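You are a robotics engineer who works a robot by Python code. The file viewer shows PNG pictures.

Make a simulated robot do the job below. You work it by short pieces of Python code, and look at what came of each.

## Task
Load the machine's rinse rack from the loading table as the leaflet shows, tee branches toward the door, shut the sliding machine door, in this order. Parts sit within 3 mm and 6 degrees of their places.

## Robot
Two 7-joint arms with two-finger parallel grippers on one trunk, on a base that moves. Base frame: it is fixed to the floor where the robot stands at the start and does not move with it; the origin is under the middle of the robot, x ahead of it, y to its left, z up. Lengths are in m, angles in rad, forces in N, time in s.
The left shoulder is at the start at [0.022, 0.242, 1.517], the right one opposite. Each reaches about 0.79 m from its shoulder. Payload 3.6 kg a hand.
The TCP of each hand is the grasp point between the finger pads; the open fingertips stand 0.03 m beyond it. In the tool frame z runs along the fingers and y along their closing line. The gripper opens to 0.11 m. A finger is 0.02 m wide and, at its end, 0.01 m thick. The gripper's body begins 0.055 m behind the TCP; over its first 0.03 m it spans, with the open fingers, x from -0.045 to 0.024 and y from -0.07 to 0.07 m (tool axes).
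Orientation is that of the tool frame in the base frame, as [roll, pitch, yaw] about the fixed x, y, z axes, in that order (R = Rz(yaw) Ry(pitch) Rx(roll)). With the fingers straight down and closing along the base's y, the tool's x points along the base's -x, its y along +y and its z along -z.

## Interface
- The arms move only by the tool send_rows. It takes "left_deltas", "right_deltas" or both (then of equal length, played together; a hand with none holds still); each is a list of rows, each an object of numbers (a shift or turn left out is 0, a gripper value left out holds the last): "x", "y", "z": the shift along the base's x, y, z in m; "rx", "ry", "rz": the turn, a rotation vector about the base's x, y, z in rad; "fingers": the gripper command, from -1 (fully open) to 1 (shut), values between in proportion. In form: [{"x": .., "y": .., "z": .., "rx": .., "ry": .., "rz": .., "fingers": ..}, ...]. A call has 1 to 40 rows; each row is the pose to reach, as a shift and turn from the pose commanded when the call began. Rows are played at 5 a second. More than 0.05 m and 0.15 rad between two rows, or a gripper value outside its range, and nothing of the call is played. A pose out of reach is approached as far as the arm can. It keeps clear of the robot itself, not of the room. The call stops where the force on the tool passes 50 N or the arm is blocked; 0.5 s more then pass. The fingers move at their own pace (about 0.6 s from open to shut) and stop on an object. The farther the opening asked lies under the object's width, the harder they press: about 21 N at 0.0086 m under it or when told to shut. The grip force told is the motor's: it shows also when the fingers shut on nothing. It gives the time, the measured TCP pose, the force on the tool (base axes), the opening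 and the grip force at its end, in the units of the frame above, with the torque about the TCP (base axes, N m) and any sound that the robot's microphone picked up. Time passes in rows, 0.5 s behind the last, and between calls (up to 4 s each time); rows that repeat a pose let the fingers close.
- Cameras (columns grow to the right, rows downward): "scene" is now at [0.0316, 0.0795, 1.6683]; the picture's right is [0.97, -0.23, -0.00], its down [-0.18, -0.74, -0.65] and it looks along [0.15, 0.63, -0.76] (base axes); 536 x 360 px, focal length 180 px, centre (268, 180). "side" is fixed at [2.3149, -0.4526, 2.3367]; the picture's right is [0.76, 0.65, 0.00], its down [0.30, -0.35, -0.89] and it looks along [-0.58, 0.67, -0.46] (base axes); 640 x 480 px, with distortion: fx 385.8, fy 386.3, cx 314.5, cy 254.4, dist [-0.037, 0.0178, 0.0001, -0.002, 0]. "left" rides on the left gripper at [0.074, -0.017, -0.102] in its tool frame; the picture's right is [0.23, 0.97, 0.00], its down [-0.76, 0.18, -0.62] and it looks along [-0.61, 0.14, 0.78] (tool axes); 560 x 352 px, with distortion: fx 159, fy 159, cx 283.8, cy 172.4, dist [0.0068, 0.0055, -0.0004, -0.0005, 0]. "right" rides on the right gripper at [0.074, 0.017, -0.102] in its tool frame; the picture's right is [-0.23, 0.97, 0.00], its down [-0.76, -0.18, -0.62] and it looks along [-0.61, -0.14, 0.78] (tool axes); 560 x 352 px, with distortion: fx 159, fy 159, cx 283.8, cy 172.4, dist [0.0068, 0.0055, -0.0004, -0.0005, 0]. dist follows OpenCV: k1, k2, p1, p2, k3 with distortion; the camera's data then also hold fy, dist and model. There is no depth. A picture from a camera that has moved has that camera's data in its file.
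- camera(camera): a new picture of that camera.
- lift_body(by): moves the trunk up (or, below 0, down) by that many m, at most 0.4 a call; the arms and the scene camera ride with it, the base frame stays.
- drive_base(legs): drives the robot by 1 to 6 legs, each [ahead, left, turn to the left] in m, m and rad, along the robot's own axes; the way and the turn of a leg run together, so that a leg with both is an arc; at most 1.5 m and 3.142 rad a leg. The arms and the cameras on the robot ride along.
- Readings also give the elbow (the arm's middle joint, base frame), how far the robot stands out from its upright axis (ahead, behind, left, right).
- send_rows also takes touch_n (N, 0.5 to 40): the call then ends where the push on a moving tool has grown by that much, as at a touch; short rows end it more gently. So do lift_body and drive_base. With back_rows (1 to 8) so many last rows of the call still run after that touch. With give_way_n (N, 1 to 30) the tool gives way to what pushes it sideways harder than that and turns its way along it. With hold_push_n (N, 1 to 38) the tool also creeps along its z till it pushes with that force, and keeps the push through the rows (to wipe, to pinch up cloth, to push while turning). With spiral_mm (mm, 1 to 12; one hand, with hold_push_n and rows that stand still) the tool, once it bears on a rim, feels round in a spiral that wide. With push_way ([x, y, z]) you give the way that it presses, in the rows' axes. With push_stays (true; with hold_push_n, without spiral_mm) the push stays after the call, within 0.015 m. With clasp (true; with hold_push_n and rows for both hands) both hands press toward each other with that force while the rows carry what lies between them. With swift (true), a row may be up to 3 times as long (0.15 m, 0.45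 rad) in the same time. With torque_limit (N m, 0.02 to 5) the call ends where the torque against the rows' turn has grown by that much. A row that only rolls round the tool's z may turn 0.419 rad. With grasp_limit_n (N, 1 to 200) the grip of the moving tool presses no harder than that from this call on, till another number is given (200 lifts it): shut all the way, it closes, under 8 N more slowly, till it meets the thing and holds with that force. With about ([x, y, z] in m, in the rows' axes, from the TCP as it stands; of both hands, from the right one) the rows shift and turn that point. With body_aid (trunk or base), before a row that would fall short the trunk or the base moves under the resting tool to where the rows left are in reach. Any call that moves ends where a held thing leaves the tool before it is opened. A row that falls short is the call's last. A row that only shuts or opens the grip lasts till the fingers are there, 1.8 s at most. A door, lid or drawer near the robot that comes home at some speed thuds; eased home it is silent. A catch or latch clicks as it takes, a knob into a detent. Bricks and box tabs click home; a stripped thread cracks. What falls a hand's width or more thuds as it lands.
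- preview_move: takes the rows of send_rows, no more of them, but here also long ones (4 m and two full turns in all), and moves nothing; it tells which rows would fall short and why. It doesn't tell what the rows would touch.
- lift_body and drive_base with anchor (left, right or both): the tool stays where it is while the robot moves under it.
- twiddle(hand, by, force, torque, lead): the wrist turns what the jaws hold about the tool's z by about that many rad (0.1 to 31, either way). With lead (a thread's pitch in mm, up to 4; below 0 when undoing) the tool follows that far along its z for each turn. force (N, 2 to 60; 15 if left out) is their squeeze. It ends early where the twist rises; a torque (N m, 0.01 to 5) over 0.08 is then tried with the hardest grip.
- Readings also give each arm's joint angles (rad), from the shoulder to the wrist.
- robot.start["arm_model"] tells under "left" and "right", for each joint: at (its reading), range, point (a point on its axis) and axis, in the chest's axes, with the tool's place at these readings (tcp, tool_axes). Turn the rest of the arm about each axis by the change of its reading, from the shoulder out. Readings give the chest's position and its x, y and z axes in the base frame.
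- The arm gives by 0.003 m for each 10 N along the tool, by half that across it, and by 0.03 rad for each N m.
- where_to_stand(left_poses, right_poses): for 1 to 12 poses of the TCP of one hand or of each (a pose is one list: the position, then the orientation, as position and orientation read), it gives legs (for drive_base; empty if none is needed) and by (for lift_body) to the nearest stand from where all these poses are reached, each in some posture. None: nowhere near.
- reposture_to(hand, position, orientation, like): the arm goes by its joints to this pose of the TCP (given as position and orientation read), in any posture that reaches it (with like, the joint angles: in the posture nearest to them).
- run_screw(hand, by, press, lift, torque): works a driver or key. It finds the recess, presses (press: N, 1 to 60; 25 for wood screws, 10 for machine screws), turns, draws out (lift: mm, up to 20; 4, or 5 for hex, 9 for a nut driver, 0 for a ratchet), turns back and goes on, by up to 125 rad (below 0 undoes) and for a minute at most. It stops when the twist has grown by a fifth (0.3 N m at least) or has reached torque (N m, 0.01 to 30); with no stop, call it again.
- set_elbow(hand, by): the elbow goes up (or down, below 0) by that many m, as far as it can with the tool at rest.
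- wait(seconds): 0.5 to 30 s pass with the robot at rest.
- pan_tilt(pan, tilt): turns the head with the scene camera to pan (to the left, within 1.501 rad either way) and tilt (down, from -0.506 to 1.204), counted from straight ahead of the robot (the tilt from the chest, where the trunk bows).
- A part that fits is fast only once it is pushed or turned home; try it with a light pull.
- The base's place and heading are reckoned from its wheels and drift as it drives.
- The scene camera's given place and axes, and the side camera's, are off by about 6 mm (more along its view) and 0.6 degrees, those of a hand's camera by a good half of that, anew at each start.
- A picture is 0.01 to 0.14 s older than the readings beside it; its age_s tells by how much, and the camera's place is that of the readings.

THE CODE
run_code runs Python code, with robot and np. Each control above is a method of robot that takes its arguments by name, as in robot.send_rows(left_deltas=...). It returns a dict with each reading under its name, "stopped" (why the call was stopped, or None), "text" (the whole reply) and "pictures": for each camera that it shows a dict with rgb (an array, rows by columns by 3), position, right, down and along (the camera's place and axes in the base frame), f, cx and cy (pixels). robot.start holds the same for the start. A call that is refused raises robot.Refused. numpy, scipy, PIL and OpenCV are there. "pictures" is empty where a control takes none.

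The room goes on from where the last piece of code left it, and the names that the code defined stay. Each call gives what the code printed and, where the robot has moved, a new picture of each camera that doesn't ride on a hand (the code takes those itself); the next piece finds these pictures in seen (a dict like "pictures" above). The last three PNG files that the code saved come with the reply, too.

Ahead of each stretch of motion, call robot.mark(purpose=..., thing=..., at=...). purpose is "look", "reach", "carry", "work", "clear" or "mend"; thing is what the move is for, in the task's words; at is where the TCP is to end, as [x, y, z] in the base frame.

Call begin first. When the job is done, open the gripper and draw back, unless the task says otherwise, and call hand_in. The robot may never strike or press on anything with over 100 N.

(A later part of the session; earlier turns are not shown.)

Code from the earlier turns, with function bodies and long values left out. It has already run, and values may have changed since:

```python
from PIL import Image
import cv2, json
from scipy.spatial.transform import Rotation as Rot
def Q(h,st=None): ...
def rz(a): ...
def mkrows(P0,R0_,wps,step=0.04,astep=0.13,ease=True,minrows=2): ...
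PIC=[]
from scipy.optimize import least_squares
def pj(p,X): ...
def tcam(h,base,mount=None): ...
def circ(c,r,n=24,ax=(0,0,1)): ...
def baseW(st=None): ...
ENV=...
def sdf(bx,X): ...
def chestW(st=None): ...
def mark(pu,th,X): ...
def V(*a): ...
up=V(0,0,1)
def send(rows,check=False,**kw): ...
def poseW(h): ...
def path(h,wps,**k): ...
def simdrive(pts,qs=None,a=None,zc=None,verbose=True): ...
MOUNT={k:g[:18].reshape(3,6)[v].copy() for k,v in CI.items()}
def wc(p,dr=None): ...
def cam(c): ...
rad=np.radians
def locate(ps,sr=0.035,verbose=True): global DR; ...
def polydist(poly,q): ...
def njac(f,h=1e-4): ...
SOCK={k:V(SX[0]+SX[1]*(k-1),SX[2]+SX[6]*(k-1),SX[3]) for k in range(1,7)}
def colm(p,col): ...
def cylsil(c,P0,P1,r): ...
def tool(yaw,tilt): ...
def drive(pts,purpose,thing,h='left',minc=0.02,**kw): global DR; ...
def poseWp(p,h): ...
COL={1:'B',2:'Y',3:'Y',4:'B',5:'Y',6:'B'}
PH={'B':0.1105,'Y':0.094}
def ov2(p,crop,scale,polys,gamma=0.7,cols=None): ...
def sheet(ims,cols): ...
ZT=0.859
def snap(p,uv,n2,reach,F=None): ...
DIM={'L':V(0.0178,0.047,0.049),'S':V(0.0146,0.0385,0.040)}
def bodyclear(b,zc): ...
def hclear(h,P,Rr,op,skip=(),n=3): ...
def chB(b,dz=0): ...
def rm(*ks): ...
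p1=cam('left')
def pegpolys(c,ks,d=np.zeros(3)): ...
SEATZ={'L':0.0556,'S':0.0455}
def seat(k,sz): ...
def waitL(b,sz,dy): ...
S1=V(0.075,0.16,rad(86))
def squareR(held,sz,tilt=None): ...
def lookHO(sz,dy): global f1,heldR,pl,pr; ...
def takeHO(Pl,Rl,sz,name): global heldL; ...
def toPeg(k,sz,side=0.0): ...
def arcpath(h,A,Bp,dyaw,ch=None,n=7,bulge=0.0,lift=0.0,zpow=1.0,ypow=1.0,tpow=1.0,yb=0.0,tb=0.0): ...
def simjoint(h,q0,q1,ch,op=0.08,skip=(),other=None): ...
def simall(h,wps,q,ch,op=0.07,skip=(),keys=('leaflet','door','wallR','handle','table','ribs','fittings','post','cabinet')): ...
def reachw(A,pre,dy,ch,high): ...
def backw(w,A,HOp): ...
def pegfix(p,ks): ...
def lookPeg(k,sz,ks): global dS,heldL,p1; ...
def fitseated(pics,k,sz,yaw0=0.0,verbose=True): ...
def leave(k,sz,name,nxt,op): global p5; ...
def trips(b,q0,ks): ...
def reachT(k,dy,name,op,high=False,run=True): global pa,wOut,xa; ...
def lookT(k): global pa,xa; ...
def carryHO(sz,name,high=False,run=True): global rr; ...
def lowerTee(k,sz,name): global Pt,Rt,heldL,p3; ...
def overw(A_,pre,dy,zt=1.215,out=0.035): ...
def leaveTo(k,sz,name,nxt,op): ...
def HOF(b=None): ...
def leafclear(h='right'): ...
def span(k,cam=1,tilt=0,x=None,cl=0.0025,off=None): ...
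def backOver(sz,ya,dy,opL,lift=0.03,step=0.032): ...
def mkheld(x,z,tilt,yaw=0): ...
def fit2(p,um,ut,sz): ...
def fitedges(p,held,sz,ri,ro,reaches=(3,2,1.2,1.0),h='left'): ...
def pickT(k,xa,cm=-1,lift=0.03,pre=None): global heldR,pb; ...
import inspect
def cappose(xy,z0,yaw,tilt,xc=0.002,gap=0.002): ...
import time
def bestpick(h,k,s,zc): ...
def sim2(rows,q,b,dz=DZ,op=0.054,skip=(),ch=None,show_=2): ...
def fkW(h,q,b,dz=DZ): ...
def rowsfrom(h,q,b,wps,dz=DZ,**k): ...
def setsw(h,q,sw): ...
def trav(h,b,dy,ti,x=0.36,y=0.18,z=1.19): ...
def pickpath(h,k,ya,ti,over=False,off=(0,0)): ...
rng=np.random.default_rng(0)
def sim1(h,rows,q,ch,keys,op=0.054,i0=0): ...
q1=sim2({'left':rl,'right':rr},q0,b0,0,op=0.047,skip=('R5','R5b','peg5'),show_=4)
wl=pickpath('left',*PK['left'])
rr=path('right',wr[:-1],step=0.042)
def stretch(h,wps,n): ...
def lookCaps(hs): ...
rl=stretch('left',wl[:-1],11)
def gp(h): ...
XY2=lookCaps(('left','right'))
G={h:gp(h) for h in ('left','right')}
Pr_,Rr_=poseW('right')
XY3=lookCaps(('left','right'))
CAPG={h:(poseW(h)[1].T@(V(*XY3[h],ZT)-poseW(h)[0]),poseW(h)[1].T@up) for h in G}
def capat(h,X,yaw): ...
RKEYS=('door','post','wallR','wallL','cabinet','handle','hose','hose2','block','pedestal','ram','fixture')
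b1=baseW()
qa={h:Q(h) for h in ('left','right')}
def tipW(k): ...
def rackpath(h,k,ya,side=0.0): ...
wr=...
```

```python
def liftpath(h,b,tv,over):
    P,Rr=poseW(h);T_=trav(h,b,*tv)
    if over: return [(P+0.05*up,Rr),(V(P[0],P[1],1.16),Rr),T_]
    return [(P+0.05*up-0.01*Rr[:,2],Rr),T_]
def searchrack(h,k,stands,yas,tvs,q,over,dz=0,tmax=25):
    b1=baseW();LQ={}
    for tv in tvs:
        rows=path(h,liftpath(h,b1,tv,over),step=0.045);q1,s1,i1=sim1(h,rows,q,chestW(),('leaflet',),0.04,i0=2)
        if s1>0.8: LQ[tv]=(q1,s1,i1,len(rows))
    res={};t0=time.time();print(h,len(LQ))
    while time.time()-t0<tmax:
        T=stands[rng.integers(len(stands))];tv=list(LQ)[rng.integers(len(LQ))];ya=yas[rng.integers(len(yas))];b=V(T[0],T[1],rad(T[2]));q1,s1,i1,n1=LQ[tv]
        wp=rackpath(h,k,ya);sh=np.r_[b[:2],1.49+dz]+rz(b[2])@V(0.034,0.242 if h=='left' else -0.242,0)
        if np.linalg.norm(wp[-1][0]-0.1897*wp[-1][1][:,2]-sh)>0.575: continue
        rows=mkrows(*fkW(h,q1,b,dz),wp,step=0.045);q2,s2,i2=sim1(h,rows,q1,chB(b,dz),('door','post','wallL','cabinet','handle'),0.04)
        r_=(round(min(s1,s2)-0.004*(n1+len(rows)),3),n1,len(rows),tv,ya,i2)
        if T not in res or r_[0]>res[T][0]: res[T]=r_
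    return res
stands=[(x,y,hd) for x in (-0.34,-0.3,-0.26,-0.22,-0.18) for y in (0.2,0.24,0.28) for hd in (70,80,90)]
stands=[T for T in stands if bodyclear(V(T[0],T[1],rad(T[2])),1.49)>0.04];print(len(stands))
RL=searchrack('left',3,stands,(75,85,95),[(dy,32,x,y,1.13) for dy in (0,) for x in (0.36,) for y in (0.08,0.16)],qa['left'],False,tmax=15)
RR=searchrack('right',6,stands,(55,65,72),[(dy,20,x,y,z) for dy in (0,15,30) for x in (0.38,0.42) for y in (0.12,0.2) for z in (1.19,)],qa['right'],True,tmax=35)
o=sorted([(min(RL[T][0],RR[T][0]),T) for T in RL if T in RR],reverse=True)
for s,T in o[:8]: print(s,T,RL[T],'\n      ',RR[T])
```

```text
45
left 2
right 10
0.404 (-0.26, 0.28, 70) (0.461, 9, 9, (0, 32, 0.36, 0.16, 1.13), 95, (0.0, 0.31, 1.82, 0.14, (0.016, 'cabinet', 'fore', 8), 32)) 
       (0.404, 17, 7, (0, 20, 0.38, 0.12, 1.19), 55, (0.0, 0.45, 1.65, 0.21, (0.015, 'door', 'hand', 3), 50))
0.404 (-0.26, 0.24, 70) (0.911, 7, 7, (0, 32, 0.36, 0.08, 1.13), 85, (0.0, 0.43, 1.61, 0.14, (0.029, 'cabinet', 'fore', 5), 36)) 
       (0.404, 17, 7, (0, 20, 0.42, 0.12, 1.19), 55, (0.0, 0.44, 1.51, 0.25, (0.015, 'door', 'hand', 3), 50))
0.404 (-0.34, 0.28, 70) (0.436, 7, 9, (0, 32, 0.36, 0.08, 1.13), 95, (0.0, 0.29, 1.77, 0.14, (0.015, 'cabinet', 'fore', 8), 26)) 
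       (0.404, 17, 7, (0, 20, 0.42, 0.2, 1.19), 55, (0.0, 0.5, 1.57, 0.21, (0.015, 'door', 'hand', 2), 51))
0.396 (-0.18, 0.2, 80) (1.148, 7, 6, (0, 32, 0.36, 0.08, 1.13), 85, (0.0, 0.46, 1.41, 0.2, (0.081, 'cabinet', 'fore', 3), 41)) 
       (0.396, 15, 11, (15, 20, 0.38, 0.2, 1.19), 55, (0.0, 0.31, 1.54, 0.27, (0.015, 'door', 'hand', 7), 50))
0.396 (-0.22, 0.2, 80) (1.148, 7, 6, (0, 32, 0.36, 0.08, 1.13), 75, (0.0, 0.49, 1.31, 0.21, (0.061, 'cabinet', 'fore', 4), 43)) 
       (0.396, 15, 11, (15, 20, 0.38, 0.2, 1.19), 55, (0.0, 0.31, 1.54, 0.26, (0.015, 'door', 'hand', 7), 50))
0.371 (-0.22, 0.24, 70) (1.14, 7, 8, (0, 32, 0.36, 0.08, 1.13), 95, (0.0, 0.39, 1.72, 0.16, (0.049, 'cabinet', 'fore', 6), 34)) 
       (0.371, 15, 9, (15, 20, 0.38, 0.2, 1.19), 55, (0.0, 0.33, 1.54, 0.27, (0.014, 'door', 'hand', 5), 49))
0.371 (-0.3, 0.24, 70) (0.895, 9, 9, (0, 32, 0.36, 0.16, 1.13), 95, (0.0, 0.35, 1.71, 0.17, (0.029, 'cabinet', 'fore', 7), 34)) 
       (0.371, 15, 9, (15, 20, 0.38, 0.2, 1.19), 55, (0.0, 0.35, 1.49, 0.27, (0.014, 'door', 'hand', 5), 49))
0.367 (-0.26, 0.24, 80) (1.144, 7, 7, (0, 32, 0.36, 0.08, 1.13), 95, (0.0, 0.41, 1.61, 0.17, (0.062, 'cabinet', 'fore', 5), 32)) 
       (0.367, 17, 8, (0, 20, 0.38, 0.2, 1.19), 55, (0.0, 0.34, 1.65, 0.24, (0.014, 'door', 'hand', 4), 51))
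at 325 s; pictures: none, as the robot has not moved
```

```python
SIDE={1:0.05,2:0,3:0,4:0,5:-0.015,6:-0.05}
def rackpath(h,k,ya,side=None):
    P,Rr=capat(h,tipW(k),rad(ya));zt=1.041+0.028-tipW(k)[2];side=SIDE[k] if side is None else side
    return [(P+V(side,-0.085,zt+0.012),Rr),(P+0.032*up,Rr),(P-0.011*up,Rr)]
stands=[(x,y,hd) for x in (-0.26,-0.22,-0.18,-0.14) for y in (0.19,0.23) for hd in (70,78,86)]
RL=searchrack('left',3,stands,(80,90),[(dy,32,x,y,1.13) for dy in (0,) for x in (0.36,) for y in (0.08,0.14)],qa['left'],False,tmax=8)
RR=searchrack('right',6,stands,(55,62,70),[(dy,20,x,y,z) for dy in (0,15,30) for x in (0.38,) for y in (0.12,0.2) for z in (1.19,)],qa['right'],True,tmax=35)
o=sorted([(min(RL[T][0],RR[T][0]),T) for T in RL if T in RR],reverse=True)
for s,T in o[:10]: print(s,T,RL[T],'\n      ',RR[T])
```

```text
left 2
right 4
1.063 (-0.26, 0.19, 78) (1.144, 7, 7, (0, 32, 0.36, 0.08, 1.13), 80, (0.0, 0.49, 1.34, 0.19, (0.06, 'cabinet', 'fore', 4), 41)) 
       (1.063, 17, 9, (0, 20, 0.38, 0.2, 1.19), 55, (0.0, 0.38, 1.43, 0.23, (0.038, 'door', 'fore', 7), 52))
1.059 (-0.26, 0.23, 70) (1.14, 7, 8, (0, 32, 0.36, 0.08, 1.13), 90, (0.0, 0.43, 1.65, 0.14, (0.04, 'cabinet', 'fore', 6), 35)) 
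       (1.059, 17, 10, (0, 20, 0.38, 0.2, 1.19), 55, (0.0, 0.35, 1.46, 0.22, (0.037, 'door', 'fore', 8), 52))
0.988 (-0.22, 0.19, 78) (1.144, 7, 7, (0, 32, 0.36, 0.08, 1.13), 90, (0.0, 0.48, 1.46, 0.17, (0.08, 'cabinet', 'fore', 4), 39)) 
       (0.988, 15, 13, (30, 20, 0.38, 0.2, 1.19), 55, (0.0, 0.32, 1.44, 0.23, (0.033, 'door', 'fore', 11), 50))
0.959 (-0.22, 0.23, 70) (1.14, 7, 8, (0, 32, 0.36, 0.08, 1.13), 90, (0.0, 0.4, 1.64, 0.14, (0.047, 'cabinet', 'fore', 6), 37)) 
       (0.959, 15, 12, (30, 20, 0.38, 0.2, 1.19), 55, (0.0, 0.31, 1.48, 0.22, (0.032, 'door', 'fore', 10), 49))
0.817 (-0.26, 0.19, 86) (1.14, 7, 8, (0, 32, 0.36, 0.08, 1.13), 80, (0.0, 0.35, 1.22, 0.23, (0.077, 'cabinet', 'fore', 5), 41)) 
       (0.817, 15, 14, (30, 20, 0.38, 0.2, 1.19), 55, (0.0, 0.32, 1.57, 0.21, (0.028, 'door', 'fore', 12), 52))
0.796 (-0.26, 0.23, 78) (1.148, 7, 6, (0, 32, 0.36, 0.08, 1.13), 90, (0.0, 0.49, 1.56, 0.2, (0.056, 'cabinet', 'fore', 4), 35)) 
       (0.796, 15, 11, (15, 20, 0.38, 0.2, 1.19), 55, (0.0, 0.31, 1.6, 0.18, (0.027, 'door', 'fore', 9), 51))
0.755 (-0.18, 0.23, 70) (1.144, 7, 7, (0, 32, 0.36, 0.08, 1.13), 80, (0.0, 0.35, 1.49, 0.15, (0.038, 'cabinet', 'fore', 4), 45)) 
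       (0.755, 15, 13, (30, 20, 0.38, 0.2, 1.19), 55, (0.0, 0.23, 1.48, 0.24, (0.026, 'door', 'fore', 10), 49))
0.659 (-0.18, 0.19, 78) (1.144, 7, 7, (0, 32, 0.36, 0.08, 1.13), 90, (0.0, 0.45, 1.46, 0.17, (0.087, 'cabinet', 'fore', 4), 40)) 
       (0.659, 15, 12, (30, 20, 0.38, 0.2, 1.19), 62, (0.0, 0.32, 1.42, 0.22, (0.023, 'door', 'fore', 10), 50))
0.592 (-0.22, 0.19, 86) (1.144, 7, 7, (0, 32, 0.36, 0.08, 1.13), 90, (0.0, 0.41, 1.34, 0.23, (0.096, 'cabinet', 'fore', 4), 39)) 
       (0.592, 15, 12, (15, 20, 0.38, 0.2, 1.19), 55, (0.0, 0.31, 1.59, 0.19, (0.021, 'door', 'fore', 10), 52))
0.588 (-0.22, 0.23, 78) (1.148, 7, 6, (0, 32, 0.36, 0.08, 1.13), 90, (0.0, 0.48, 1.57, 0.17, (0.063, 'cabinet', 'fore', 4), 36)) 
       (0.588, 15, 13, (30, 20, 0.38, 0.2, 1.19), 55, (0.0, 0.31, 1.63, 0.21, (0.021, 'door', 'fore', 11), 50))
at 325 s; pictures: none, as the robot has not moved
```

```python
b1=baseW();S1=V(-0.23,0.20,rad(74));rm(['C1','C5'])
wl=liftpath('left',b1,(0,32,0.36,0.10,1.13),False);wr=liftpath('right',b1,(15,20,0.38,0.2,1.19),True)
rr=path('right',wr,step=0.045);rl=stretch('left',wl,11)
q1=sim2({'left':rl,'right':rr},qa,None,ch=chestW(),op=0.04,show_=3)
print(simdrive([S1],q1,b1,1.49,verbose=False)[:3])
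q2=sim2({'left':rowsfrom('left',q1,S1,rackpath('left',3,85),0),'right':rowsfrom('right',q1,S1,rackpath('right',6,55),0)},q1,S1,0,op=0.04,skip=('R3','R6','peg3','peg6'),show_=4)
mark('carry','cap',wr[-1][0]);send({'left':rl,'right':rr},check=True)
def capsil(c,X,a,r=0.0184,hh=0.015):
    pts=np.vstack([circ(X,r,48,a),circ(X+hh*a,r,48,a),circ(X+(hh+0.0042)*a,0.011,24,a),[X+(hh+0.0062)*a]]);return cv2.convexHull(pj(c,pts)[0].astype(np.float32))[:,0].astype(float)
def showheld(hs=('left','right')):
    ims=[]
    for h in hs:
        p=cam(h);c=tcam(h,p,MOUNT[h]);S=capsil(c,*CAPG[h]);m=S.mean(0).astype(int);ims.append(ov2(c,(m[0]-60,m[1]-50,m[0]+60,m[1]+50),6,[S]))
    Image.fromarray(sheet(ims,2)).save('a.png')
showheld()
```

```text
Traceback (most recent call last):
  File "code214", line 1, in <module>
    b1=baseW();S1=V(-0.23,0.20,rad(74));rm(['C1','C5'])
                                        ~~^^^^^^^^^^^^^
  File "code111", line 7, in rm
    for k in ks: ENV.pop(k,None)
                 ~~~~~~~^^^^^^^^
TypeError: unhashable type: 'list'
at 325 s; pictures: none, as the robot has not moved
```

```python
b1=baseW();S1=V(-0.23,0.20,rad(74));rm('C1','C5')
wl=liftpath('left',b1,(0,32,0.36,0.10,1.13),False);wr=liftpath('right',b1,(15,20,0.38,0.2,1.19),True)
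rr=path('right',wr,step=0.045);rl=stretch('left',wl,11)
q1=sim2({'left':rl,'right':rr},qa,None,ch=chestW(),op=0.04,show_=3)
print(simdrive([S1],q1,b1,1.49,verbose=False)[:3])
q2=sim2({'left':rowsfrom('left',q1,S1,rackpath('left',3,85),0),'right':rowsfrom('right',q1,S1,rackpath('right',6,55),0)},q1,S1,0,op=0.04,skip=('R3','R6','peg3','peg6'),show_=4)
mark('carry','cap',wr[-1][0]);send({'left':rl,'right':rr},check=True)
def capsil(c,X,a,r=0.0184,hh=0.015):
    pts=np.vstack([circ(X,r,48,a),circ(X+hh*a,r,48,a),circ(X+(hh+0.0042)*a,0.011,24,a),[X+(hh+0.0062)*a]]);return cv2.convexHull(pj(c,pts)[0].astype(np.float32))[:,0].astype(float)
def showheld(hs=('left','right')):
    ims=[]
    for h in hs:
        p=cam(h);c=tcam(h,p,MOUNT[h]);S=capsil(c,*CAPG[h]);m=S.mean(0).astype(int);ims.append(ov2(c,(m[0]-60,m[1]-50,m[0]+60,m[1]+50),6,[S]))
    Image.fromarray(sheet(ims,2)).save('a.png')
showheld()
```

```text
n15 e0.000 mg(0.23, 'r4') dq0.26 j6 0.74 pair 0.188 [(0.032, 'leaflet', 'r', 'hand', 11), (0.036, 'ribs', 'r', 'hand', 0), (0.046, 'C6', 'r', 'hand', 0)] sw [29, 62] [[0.2, 0.4, -0.9, 2.1, 0.7, -2.0, 1.6], [0.6, 0.8, -0.9, 2.2, 1.4, -1.9, 1.4]]
[(0.063, 'table', 'body', 'column', (0.2, -0.08, 0.9)), (0.08, 'handle', 'right', 'wrist', (-0.23, 0.2, 1.29)), (0.08, 'leaflet', 'right', 'hand', (0.2, -0.08, 0.9))]
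  n11 e0.000 mg(0.33, 'r2') dq0.22 j6 1.40 pair 0.016 [(0.02, 'R4', 'l', 'hand', 6), (0.02, 'block', 'l', 'hand', 6), (0.022, 'R2', 'l', 'hand', 6), (0.024, 'R3b', 'l', 'hand', 6)] sw [40, 51] [[0.6, 0.2, -0.9, 1.4, 0.5, -1.5, 1.5], [1.0, -0.1, -1.1, 0.7, 0.9, -1.4, 1.5]]
left [0.3479 0.2653 1.13  ] F [ 0.2  0.1 -0.3] T [0.03 0.   0.01] open 0.0372 20.5 q [ 0.28  0.4  -0.91  2.14  0.68 -2.02  1.64] elb [0.01  0.222 1.205]
right [0.5937 0.0925 1.1896] F [-0.1  0.4 -0.2] T [0.   0.   0.02] open 0.0372 20.8 q [ 0.61  0.83 -0.9   2.22  1.38 -1.92  1.43] elb [ 0.665 -0.235  1.312]
base [ 0.2028 -0.08    0.9018] chest z 1.4895 t 328.4
at 328 s; pictures: scene, side, a.png
```

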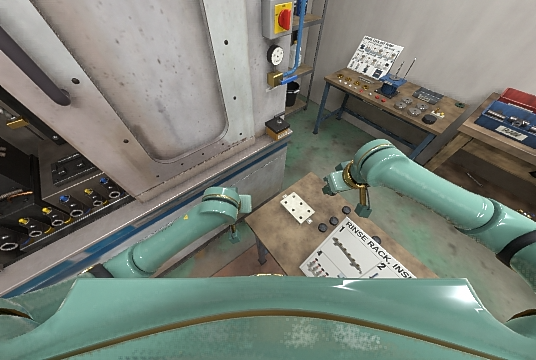

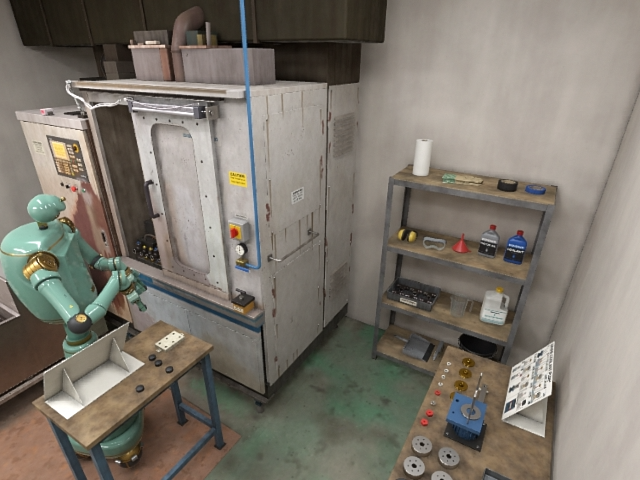

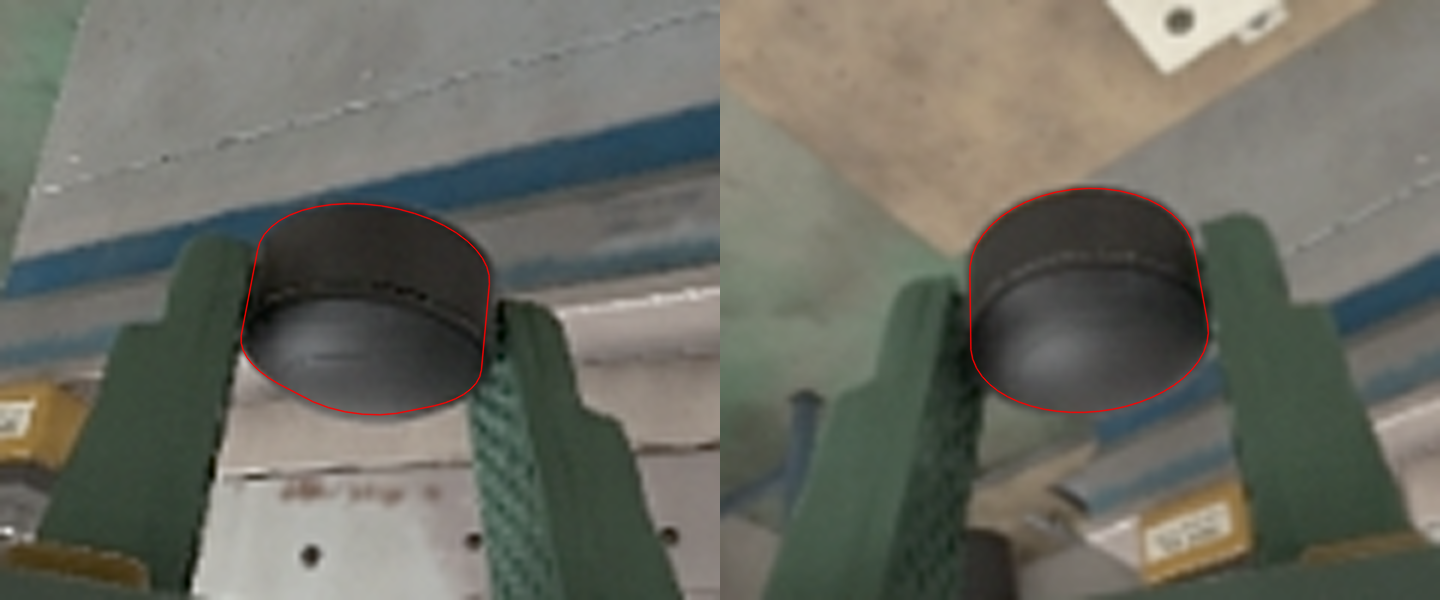

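```python
drive([S1],'carry','cap')
pl=cam('left');pr=cam('right');ps=cam('scene');locate([pl,pr,ps])
qa={h:Q(h) for h in ('left','right')}
for yl,yr in ((85,55),(72,55),(65,55),(72,60)):
    print(yl,yr);sim2({'left':path('left',rackpath('left',3,yl)),'right':path('right',rackpath('right',6,yr))},qa,None,ch=chestW(),op=0.04,skip=('R3','R6','peg3','peg6','R3b','R6b'),show_=5)
Image.fromarray(sheet([pl['rgb'],pr['rgb']],2)).save('a.png')
```

```text
(0.063, 'table', 'body', 'column', (0.2, -0.08, 0.9)) (0.078, 'leaflet', 'right', 'hand', (0.2, -0.08, 0.9))
left [-0.232   0.5797  1.1301] F [-0.4  0.1  0.3] T [0.01 0.02 0.04] open 0.0372 21.1 q [ 0.28  0.4  -0.91  2.14  0.68 -2.02  1.64] elb [-0.529  0.413  1.207]
right [0.0612 0.5145 1.1909] F [-0.6 -0.3 -0.6] T [ 0.01  0.03 -0.05] open 0.0372 20.6 q [ 0.61  0.83 -0.89  2.22  1.38 -1.92  1.42] elb [0.253 0.237 1.309]
base [-0.2303  0.1988  1.2914] chest z 1.4895 t 332.1
fix: base [-0.234   0.1938  1.2918] shift [-0.0037 -0.0051  0.0004] inl 16 / 19 med 0.31 {'rdoor': 7, 'stable': 5, 'sdoor': 2, 'sfloor': 2}
85 55
  n10 e0.000 mg(0.34, 'r2') dq0.23 j6 1.40 pair 0.015 [(0.02, 'R4', 'l', 'hand', 6), (0.02, 'block', 'l', 'hand', 6), (0.022, 'R2', 'l', 'hand', 6), (0.024, 'R4b', 'l', 'hand', 6), (0.029, 'R5', 'r', 'hand', 9)] sw [42, 51] [[0.6, 0.2, -0.9, 1.3, 0.5, -1.5, 1.5], [1.0, -0.1, -1.1, 0.7, 0.9, -1.4, 1.5]]
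72 55
  n10 e0.000 mg(0.34, 'r2') dq0.23 j6 1.33 pair 0.040 [(0.014, 'block', 'l', 'hand', 6), (0.018, 'R4', 'l', 'hand', 6), (0.022, 'R2', 'l', 'hand', 6), (0.026, 'R4b', 'l', 'hand', 6), (0.027, 'hose', 'l', 'hand', 6)] sw [46, 51] [[0.6, 0.3, -1.0, 1.4, 0.6, -1.3, 1.2], [1.0, -0.1, -1.1, 0.7, 0.9, -1.4, 1.5]]
65 55
  n10 e0.000 mg(0.34, 'r2') dq0.23 j6 1.25 pair 0.048 [(0.011, 'block', 'l', 'hand', 6), (0.018, 'R4', 'l', 'hand', 6), (0.023, 'R2', 'l', 'hand', 6), (0.025, 'cabinet', 'l', 'fore', 4), (0.025, 'hose', 'l', 'hand', 6)] sw [49, 51] [[0.6, 0.4, -1.0, 1.4, 0.7, -1.3, 1.1], [1.0, -0.1, -1.1, 0.7, 0.9, -1.4, 1.5]]
72 60
  n10 e0.000 mg(0.34, 'r4') dq0.23 j6 1.33 pair 0.045 [(0.014, 'block', 'l', 'hand', 6), (0.018, 'R4', 'l', 'hand', 6), (0.022, 'R2', 'l', 'hand', 6), (0.026, 'R4b', 'l', 'hand', 6), (0.027, 'hose', 'l', 'hand', 6)] sw [46, 51] [[0.6, 0.3, -1.0, 1.4, 0.6, -1.3, 1.2], [1.0, -0.0, -1.1, 0.7, 0.9, -1.4, 1.4]]
at 332 s; pictures: scene, side, a.png
```

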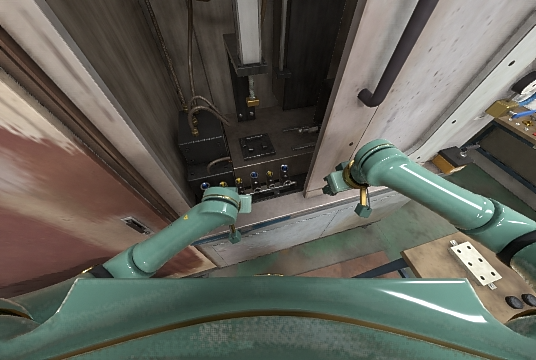

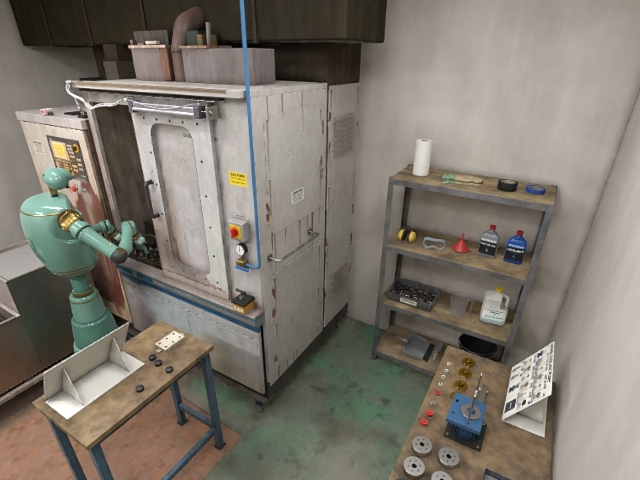

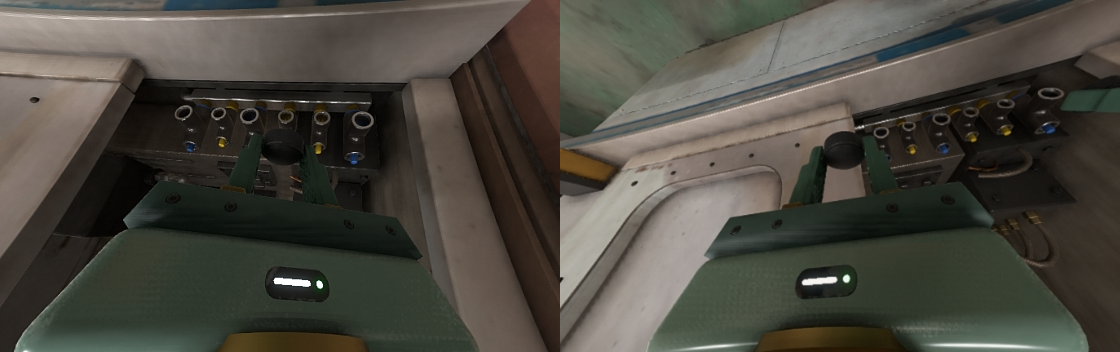

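```python
def tippts(c,T):
    o=np.array(c['position']);v=o-T;el=np.arctan2(v[2],np.linalg.norm(v[:2]));v[2]=0;v/=np.linalg.norm(v);s=np.cross(up,v);X=[];N=[]
    for z in (0.002,0.0035,0.005,0.0065):
        for sg in (1,-1): X.append(T-z*up+sg*0.006*s);N.append(sg*s)
    ray=(T-o)/np.linalg.norm(T-o)
    for a in np.linspace(-1.2,1.2,7):
        e=-np.cos(a)*v+np.sin(a)*s;n=e+up*(-(e@ray)/ray[2]);n/=np.linalg.norm(n);X.append(T-0.0015*up+0.0045*e+0.0015*n);N.append(n)
    return np.array(X),np.array(N)
def capmask(p,c,h):
    m=np.zeros(p['rgb'].shape[:2],np.uint8)
    if h in CAPG: cv2.fillPoly(m,[np.round(capsil(tcam(h,p,MOUNT[h]),*CAPG[h])).astype(np.int32)],1)
    im=p['rgb'].astype(int);g=((im[...,1]-im[...,0]>8)&(im[...,1]-im[...,2]>0)).astype(np.uint8);m|=cv2.erode(g,np.ones((2,2)))
    return cv2.dilate(m,np.ones((4,4)))
def tipfix(ps,ks,d0=None,zfree=False,reaches=(4,2,1)):
    d=np.zeros(3) if d0 is None else d0.copy()
    for reach in reaches:
        ob=[]
        for p in ps:
            c=wc(p);mk=capmask(p,c,p['name']) if p['name']!='scene' else np.zeros(p['rgb'].shape[:2],np.uint8)
            for k in ks:
                F=colm(p,COL[k]);X,N=tippts(c,tipW(k)+d);uv=pj(c,X)[0];n2=pj(c,X+0.0005*N)[0]-uv;n2/=np.linalg.norm(n2,axis=1)[:,None]
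                if uv.min()<5 or uv[:,0].max()>F.shape[1]-5 or uv[:,1].max()>F.shape[0]-5: continue
                ts=np.arange(-reach-0.5,reach+0.51,0.25);U=uv[:,None]+ts[None,:,None]*n2[:,None];S=cv2.remap(F.astype(np.float32),U[...,0].astype(np.float32),U[...,1].astype(np.float32),cv2.INTER_LINEAR)
                g=S[:,:-4]-S[:,4:];j=g.argmax(1);qi=np.round(uv).astype(int);ok=(g.max(1)>0.03)&(j>0)&(j<g.shape[1]-1)&(mk[qi[:,1],qi[:,0]]==0)
                if ok.sum()>5: ob.append((c,X[ok]-d,(uv+ts[2:-2][j][:,None]*n2)[ok],n2[ok],k))
        def f(y): return np.concatenate([((pj(c,X+y[:3]*V(1,1,zfree))[0]-q)*n2).sum(1)-y[3] for c,X,q,n2,k in ob]+[y[:2]/0.01,[y[2]/0.002,y[3]/0.3]])
        s_=least_squares(f,np.r_[d,0],jac=njac(f),loss='cauchy',f_scale=0.4,x_scale=V(0.001,0.001,0.001,0.3));d=s_.x[:3]*V(1,1,zfree)
    return d,round(float(np.median(np.abs(s_.fun))),2),[(o[4],len(o[1])) for o in ob],round(s_.x[3],2)
def tippolys(c,ks,d): return [cylsil(c,tipW(k)+d-0.008*up,tipW(k)+d-0.0005*up,0.006) for k in ks]
for p in (pl,pr,ps): print(p['name'],tipfix([p],range(1,7)),tipfix([p],range(1,7),zfree=True))
d=tipfix([pl],range(1,7))[0];c=wc(pl)
Image.fromarray(ov2(c,(160,80,390,190),7,tippolys(c,range(1,7),d))).save('a.png')
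for k,sz in zip(range(1,7),'LSSLSL'): fitseated([pl,pr],k,sz)
```

```text
left (array([0.0013, 0.0015, 0.    ]), 0.22, [(1, 10), (2, 7), (5, 15), (6, 13)], np.float64(-0.04)) (array([0.0008, 0.0003, 0.0032]), 0.22, [(1, 14), (2, 13), (5, 15), (6, 15)], np.float64(0.37))
right (array([-0.0042,  0.0025,  0.    ]), 0.43, [(1, 9), (2, 15), (3, 15), (4, 15), (5, 13)], np.float64(-0.02)) (array([-0.0017, -0.0007,  0.0042]), 0.18, [(1, 15), (2, 15), (3, 13), (4, 15), (5, 15)], np.float64(0.27))
scene (array([-0.0004,  0.    ,  0.    ]), 0.21, [(1, 15), (2, 15), (3, 15), (4, 15), (5, 15), (6, 15)], np.float64(-0.06)) (array([-0.0004,  0.0007, -0.0002]), 0.21, [(1, 15), (2, 15), (3, 15), (4, 15), (5, 15), (6, 15)], np.float64(-0.04))
tee 1 shift [ 0.0022 -0.0029  0.0019] yaw 0.6 lean [ 0.1 -0.4] res 0.36 276
tee 2 shift [ 0.0022 -0.0023  0.0035] yaw -0.9 lean [ 0.6 -0.7] res 0.29 281
tee 3 shift [ 0.001  -0.0012  0.0028] yaw -1.4 lean [0.6 0.1] res 0.29 217
tee 4 shift [ 0.0013 -0.0018  0.0003] yaw -0.3 lean [-0.4 -2.1] res 0.29 233
tee 5 shift [-0.0007 -0.0036  0.0002] yaw -0.9 lean [-2.4  0.3] res 0.31 278
tee 6 shift [ 0.0005 -0.0007 -0.0009] yaw -1.5 lean [-0.2 -0.3] res 0.24 226
at 332 s; pictures: a.png
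```

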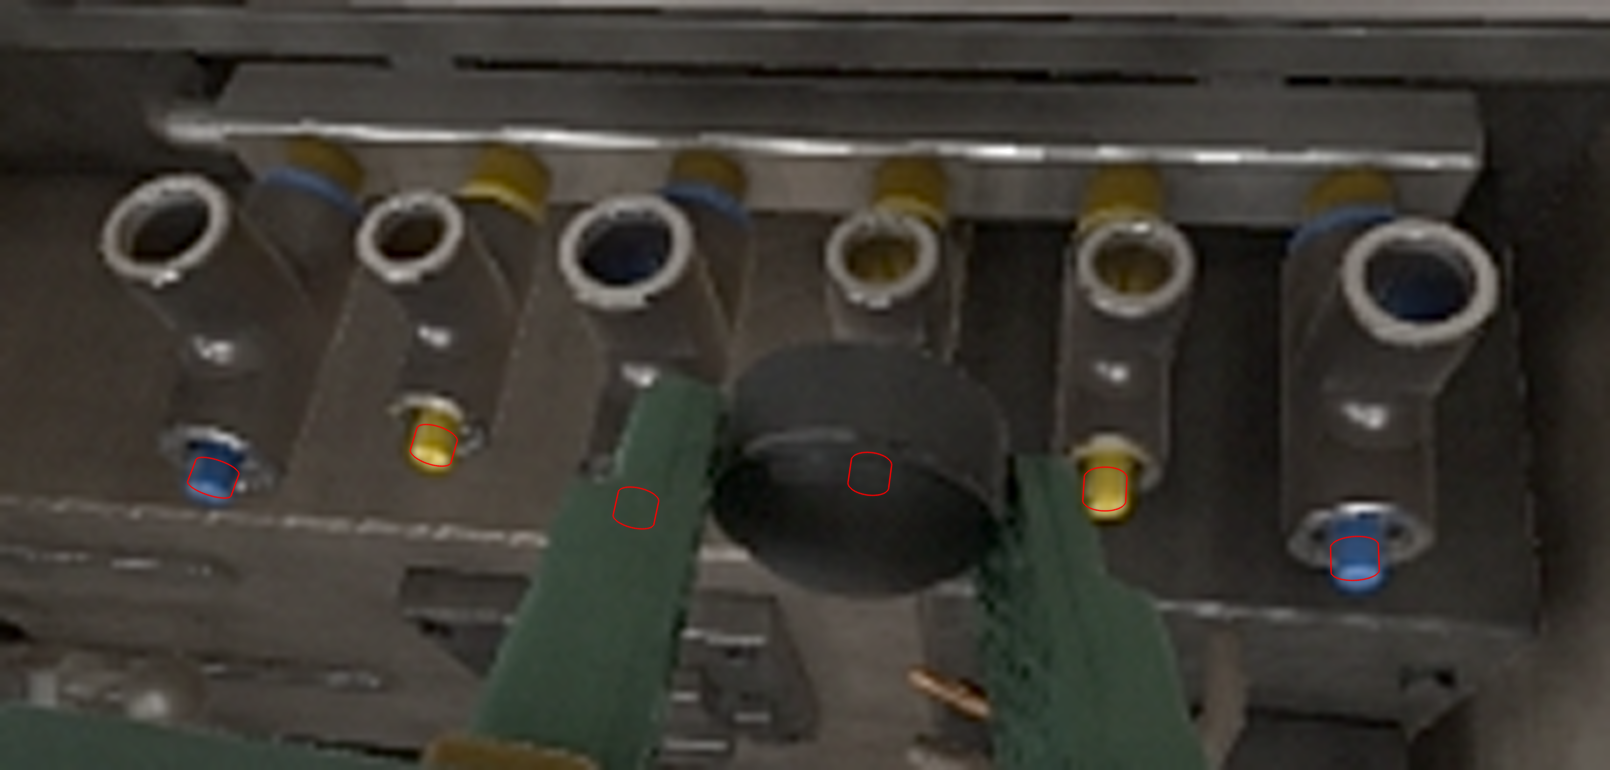

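```python
sv=CAPG;CAPG={}
ids=[i for i,p in enumerate(PIC) if p['name']=='left' and 'DR' in p and np.linalg.norm(np.array(wc(p)['position'])-V(-0.18,0.62,1.13))<0.25]
ims=[]
for i in ids[-9:]:
    p=PIC[i];c=wc(p);r_=tipfix([p],range(1,7),d0=V(0,0,0.002),zfree=True,reaches=(5,2,1));print(i,np.round(c['position'],3),r_)
CAPG=sv
c=wc(p1);d=V(-0.0011,0.0005,0.0)
Image.fromarray(ov2(c,(180,40,440,140),7,tippolys(c,(3,4,6),d))).save('a.png')
```

```text
115 [-0.027  0.612  1.187] (array([0.0008, 0.0035, 0.0012]), 0.13, [(3, 15), (4, 13), (5, 11)], np.float64(0.16))
118 [-0.023  0.617  1.069] (array([0.0014, 0.003 , 0.0024]), 0.25, [(4, 12), (5, 9), (6, 13)], np.float64(0.47))
124 [-0.195  0.612  1.156] (array([0.0015, 0.0038, 0.0023]), 0.15, [(1, 14), (2, 14), (4, 12), (5, 8), (6, 8)], np.float64(0.36))
125 [-0.195  0.612  1.059] (array([0.0013, 0.0035, 0.0026]), 0.2, [(1, 13), (2, 14), (3, 11), (4, 8), (5, 12)], np.float64(0.34))
147 [-0.132  0.611  1.195] (array([-0.0016, -0.0014,  0.0013]), 0.16, [(1, 14), (2, 15), (3, 15), (5, 15), (6, 9)], np.float64(0.33))
148 [-0.126  0.609  1.079] (array([-0.001 , -0.0017,  0.0027]), 0.21, [(1, 13), (2, 10), (3, 14), (4, 14), (5, 13), (6, 13)], np.float64(0.39))
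152 [-0.06   0.612  1.155] (array([-0.0008, -0.002 ,  0.0024]), 0.15, [(1, 13), (2, 13), (3, 12), (4, 15), (6, 14)], np.float64(0.45))
153 [-0.06   0.611  1.057] (array([-0.0011, -0.0023,  0.0028]), 0.17, [(2, 12), (3, 13), (6, 6)], np.float64(0.28))
168 [-0.253  0.456  1.178] (array([0.0007, 0.0005, 0.0031]), 0.14, [(1, 14), (2, 13), (5, 15), (6, 15)], np.float64(0.35))
at 332 s; pictures: a.png
```

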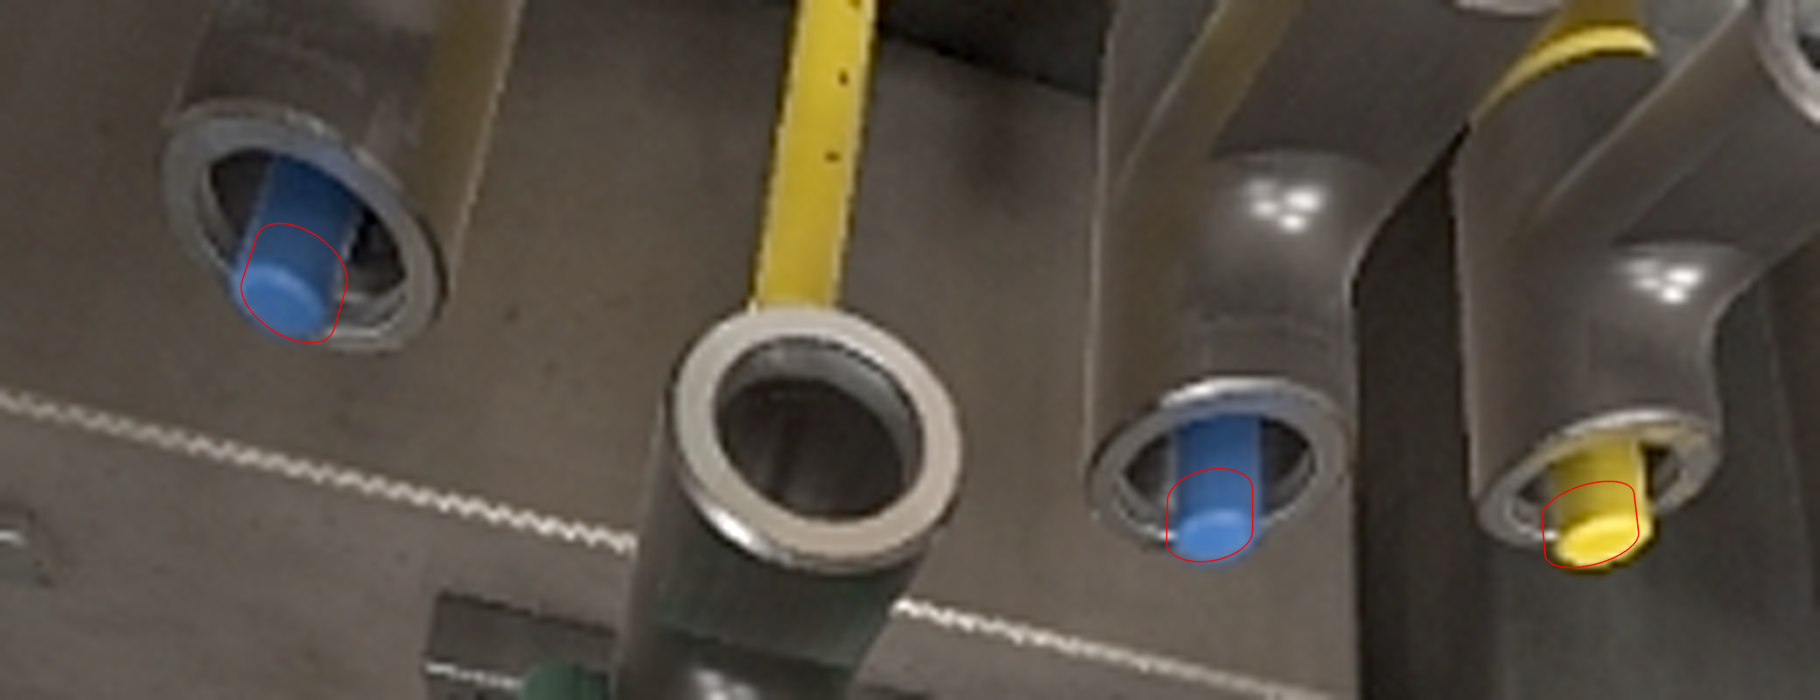

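```python
def tipW(k): return SOCK[k]+(PH[COL[k]]+0.0022)*up
DT={'left':V(0.0008,0.0003,0),'right':V(-0.001,0,0)}
def rackpath(h,k,ya,side=None):
    P,Rr=capat(h,tipW(k)+DT[h],rad(ya));zt=1.041+0.028-tipW(k)[2];side=SIDE[k] if side is None else side
    return [(P+V(side,-0.085,zt+0.012),Rr),(P+0.030*up,Rr),(P-0.011*up,Rr)]
JOB={'left':(3,74),'right':(6,58)}
wl=rackpath('left',*JOB['left']);wr=rackpath('right',*JOB['right'])
rr=path('right',wr[:2],step=0.04);rl=stretch('left',wl[:2],len(rr)-2)
sim2({'left':rl,'right':rr},qa,None,ch=chestW(),op=0.04,show_=5)
mark('carry','cap',wl[1][0]);send({'left':rl,'right':rr},check=True)
def fitcapheld(h,p):
    c=tcam(h,p,MOUNT[h]);X0,a0=CAPG[h];x=np.zeros(4)
    def fr(x): return X0+V(x[0],x[1],x[2]),Rot.from_rotvec([0,x[3],0]).as_matrix()@a0
    for reach in (2,1):
        S=capsil(c,*fr(x));t=np.roll(S,-1,0)-np.roll(S,1,0);n2=np.c_[t[:,1],-t[:,0]];n2/=np.linalg.norm(n2,axis=1)[:,None]
        q,ok=snap(p,S,n2,reach);ok&=abs(n2[:,0])<0.8
        f=lambda x:np.r_[polydist(capsil(c,*fr(x)),q[ok]),x/V(.0015,.0007,.0015,.05)];s_=least_squares(f,x,jac=njac(f),loss='cauchy',f_scale=0.4,x_scale=V(.001,.001,.001,.02));x=s_.x
    return x,round(float(np.median(np.abs(s_.fun))),2),ok.sum()
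def lookTips(hs):
    ims=[]
    for h in hs:
        k=JOB[h][0];p=cam(h);LP[h]=p;ks=[j for j in range(1,7) if abs(j-k)<=2]
        r_=tipfix([p],ks,d0=DT[h],zfree=True);r1=tipfix([p],[k],d0=r_[0],reaches=(1.5,1)) if False else None
        DT[h]=r_[0];P,Rr=poseWp(p,h);print(h,'tips',r_,'cap over tip',P+Rr@CAPG[h][0]-tipW(k)-DT[h],'held',fitcapheld(h,p))
        c=wc(p);S=capsil(tcam(h,p,MOUNT[h]),*CAPG[h]);m=S.mean(0).astype(int)
        ims.append(ov2(c,(m[0]-110,m[1]-100,m[0]+110,m[1]+40),4,[S]+tippolys(c,ks,DT[h])))
    Image.fromarray(sheet(ims,2)).save('a.png')
LP={};lookTips(('left','right'))
```

```text
n9 e0.000 mg(0.34, 'r4') dq0.21 j6 1.52 pair 0.034 [(0.031, 'hose', 'l', 'hand', 6), (0.032, 'block', 'l', 'hand', 6), (0.033, 'R4', 'l', 'hand', 6), (0.034, 'door', 'r', 'fore', 8), (0.036, 'cabinet', 'l', 'fore', 6)] sw [45, 50] [[0.6, 0.3, -0.9, 1.5, 0.7, -1.5, 1.3], [1.0, 0.0, -1.1, 0.9, 1.0, -1.6, 1.5]]
left [-0.2175  0.7309  1.0889] F [ 0.3  0.4 -0.3] T [-0.02  0.01  0.04] open 0.0372 20.9 q [ 0.59  0.34 -0.89  1.52  0.68 -1.52  1.29] elb [-0.491  0.483  1.243]
right [-0.0167  0.7376  1.1066] F [0.  0.2 0.3] T [-0.03 -0.01 -0.03] open 0.0372 20.9 q [ 0.96  0.01 -1.04  0.88  0.96 -1.6   1.52] elb [0.054 0.416 1.319]
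base [-0.2338  0.1937  1.2918] chest z 1.4884 t 334.3
left tips (array([-0.0006,  0.0011,  0.0002]), 0.14, [(1, 15), (2, 14), (3, 12), (4, 15), (5, 10)], np.float64(0.38)) cap over tip [-0.0013 -0.0005  0.0323] held (array([ 0.0021,  0.0002, -0.0044, -0.0018]), 0.19, np.int64(30))
right tips (array([-0.0011, -0.0002, -0.001 ]), 0.21, [(5, 14), (6, 10)], np.float64(0.05)) cap over tip [-0.0033  0.002   0.0334] held (array([ 0.0001, -0.0001, -0.0007, -0.013 ]), 0.2, np.int64(34))
at 334 s; pictures: scene, side, a.png
```

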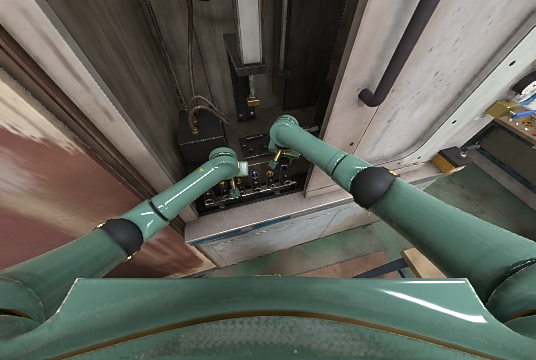

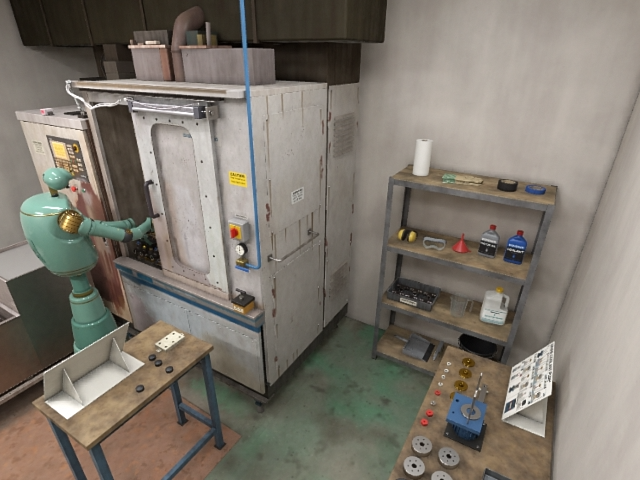

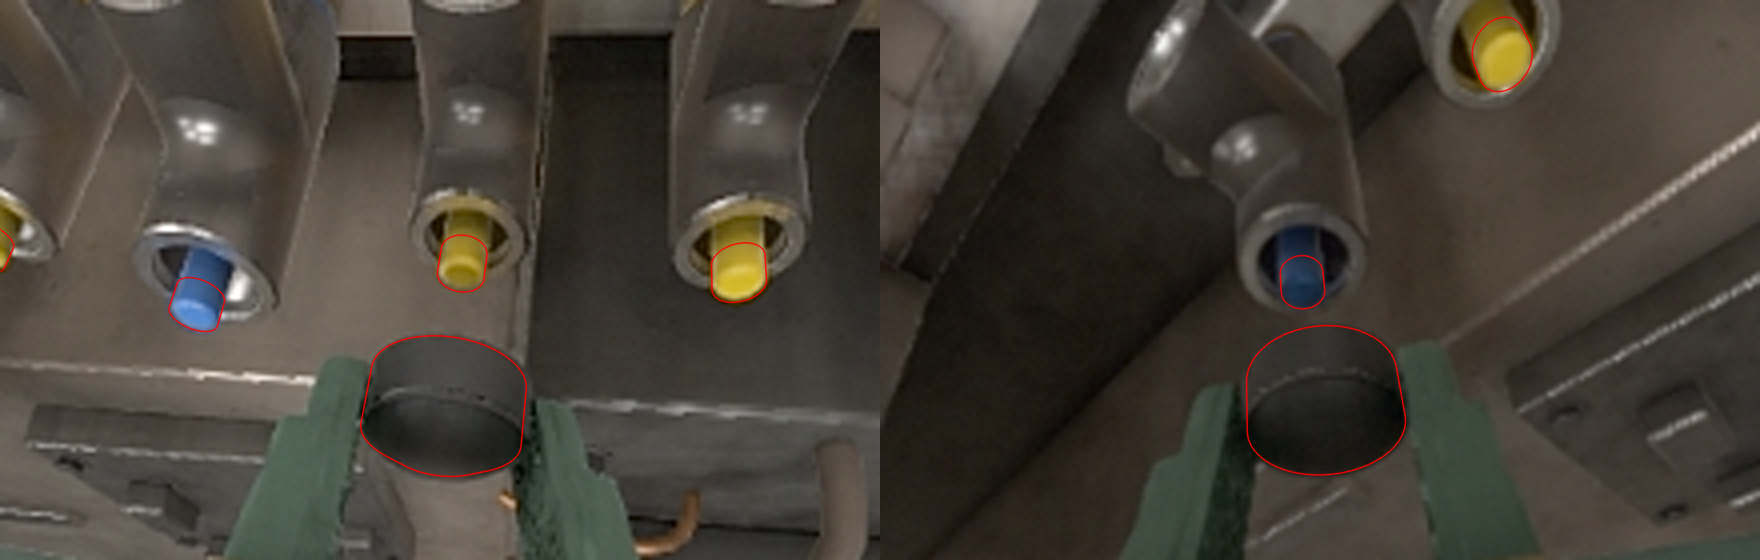

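```python
def capgoal(h,dz): return capat(h,tipW(JOB[h][0])+DT[h]+dz*up,rad(JOB[h][1]))
def caperr(h):
    P,Rr=poseW(h);return P+Rr@CAPG[h][0]-tipW(JOB[h][0])-DT[h]
mark('carry','cap',capgoal('left',-0.01)[0])
send({h:path(h,[capgoal(h,0.005)],step=0.015) for h in JOB})
for h in JOB: print(h,caperr(h))
```

```text
left [-0.2149  0.7304  1.0615] F [ 0.2 -0.1  0. ] T [ 0.04  0.01 -0.03] open 0.0372 20.6 q [ 0.58  0.32 -0.92  1.44  0.62 -1.42  1.26] elb [-0.485  0.479  1.239]
right [-0.0108  0.7362  1.0749] F [-0.1 -0.5 -0.6] T [ 0.01 -0.    0.02] open 0.0372 21.0 q [ 0.94 -0.01 -1.06  0.78  0.91 -1.47  1.45] elb [0.046 0.41  1.315]
base [-0.2338  0.1937  1.2918] chest z 1.4884 t 335.3
left [ 0.0012 -0.001   0.0049]
right [0.0024 0.0007 0.0017]
at 335 s; pictures: scene, side
```

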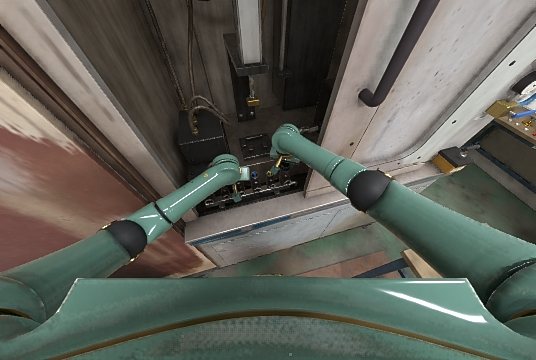

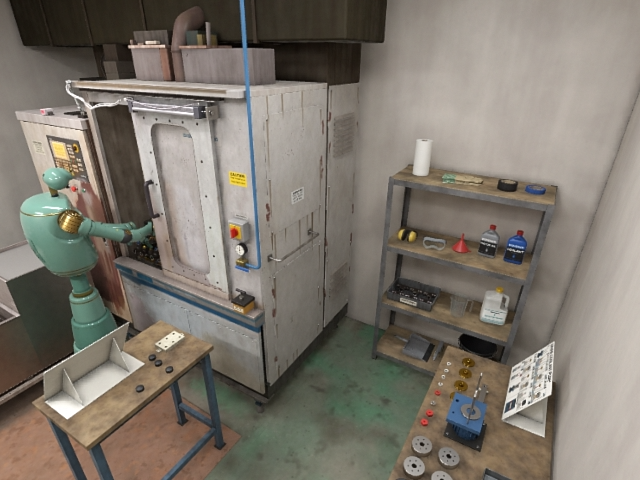

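```python
def capdown(h,tn=5.0):
    z0=caperr(h)[2];mark('work','cap',capgoal(h,-0.011)[0])
    rows=[capgoal(h,z)+(None,) for z in [max(z0-0.002,0.0015),-0.003,-0.008,-0.014]]
    x=send({h:rows},touch_n=tn);print(h,caperr(h),x['text'][-300:] if 'sound' in x['text'].lower() else '')
    return x
x=capdown('left');print(x['text'])
```

```text
STOPPED: stopped in row 4 (left hand): the force on the tool changed by as much as was asked; the commanded pose now lies on the row's line, as far along as the tool got
left [-0.2158  0.7316  1.0455] F [-0.4  0.3 -0.1] T [0.   0.03 0.  ] open 0.0372 20.8 q [ 0.58  0.31 -0.95  1.38  0.6  -1.35  1.26] elb [-0.483  0.478  1.24 ]
right [-0.0109  0.7349  1.0778] F [-0.6  0.3  0. ] T [0.05 0.02 0.02] open 0.0372 21.0 q [ 0.94 -0.01 -1.05  0.78  0.91 -1.47  1.45] elb [0.045 0.41  1.313]
base [-0.2338  0.1937  1.2918] chest z 1.4898 t 336.9
NOTE ["stopped in row 4 (left hand): the force on the tool changed by as much as was asked; the commanded pose now lies on the row's line, as far along as the tool got"]
left [ 0.0004  0.0001 -0.0111] 
clock: 336.9
left_position: [-0.3359, 0.6685, 1.0455]
left_orientation: [3.141, 0.556, -1.69]
left_ft_force: [-0.4, 0.2, -0.1]
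left_moment: [0.0, 0.03, 0.0]
left_opening: 0.0372
left_grip_force: 20.8
left_joint angles: [0.583, 0.314, -0.951, 1.384, 0.599, -1.351, 1.258]
left_elbow: [-0.5585, 0.3755, 1.2396]
right_position: [-0.1343, 0.7049, 1.0778]
right_orientation: [3.138, 0.347, -1.969]
right_ft_force: [-0.6, 0.2, 0.0]
right_moment: [0.05, 0.03, 0.02]
right_opening: 0.0372
right_grip_force: 21.0
right_joint angles: [0.944, -0.007, -1.054, 0.784, 0.911, -1.471, 1.452]
right_elbow: [-0.0264, 0.3934, 1.313]
left joints allow a turn about the tool's z of: [5.236, -2.269]
trunk travel left (down, up): [-0.6, 0.163]
robot x, y, heading: [-0.2668, 0.1348, 1.454]
stands out: [0.605, 0.316, 0.393, 0.306]
chest position: [-0.2703, 0.1416, 1.4898]
chest axes: [[0.1137, 0.9935, -0.0074], [-0.9935, 0.1137, 0.0], [0.0009, 0.0073, 1.0]]
head pan, tilt: [0.0, 0.949]
stopped in row 4 (left hand): the force on the tool changed by as much as was asked; the commanded pose now lies on the row's line, as far along as the tool got
at 337 s; pictures: scene, side
```

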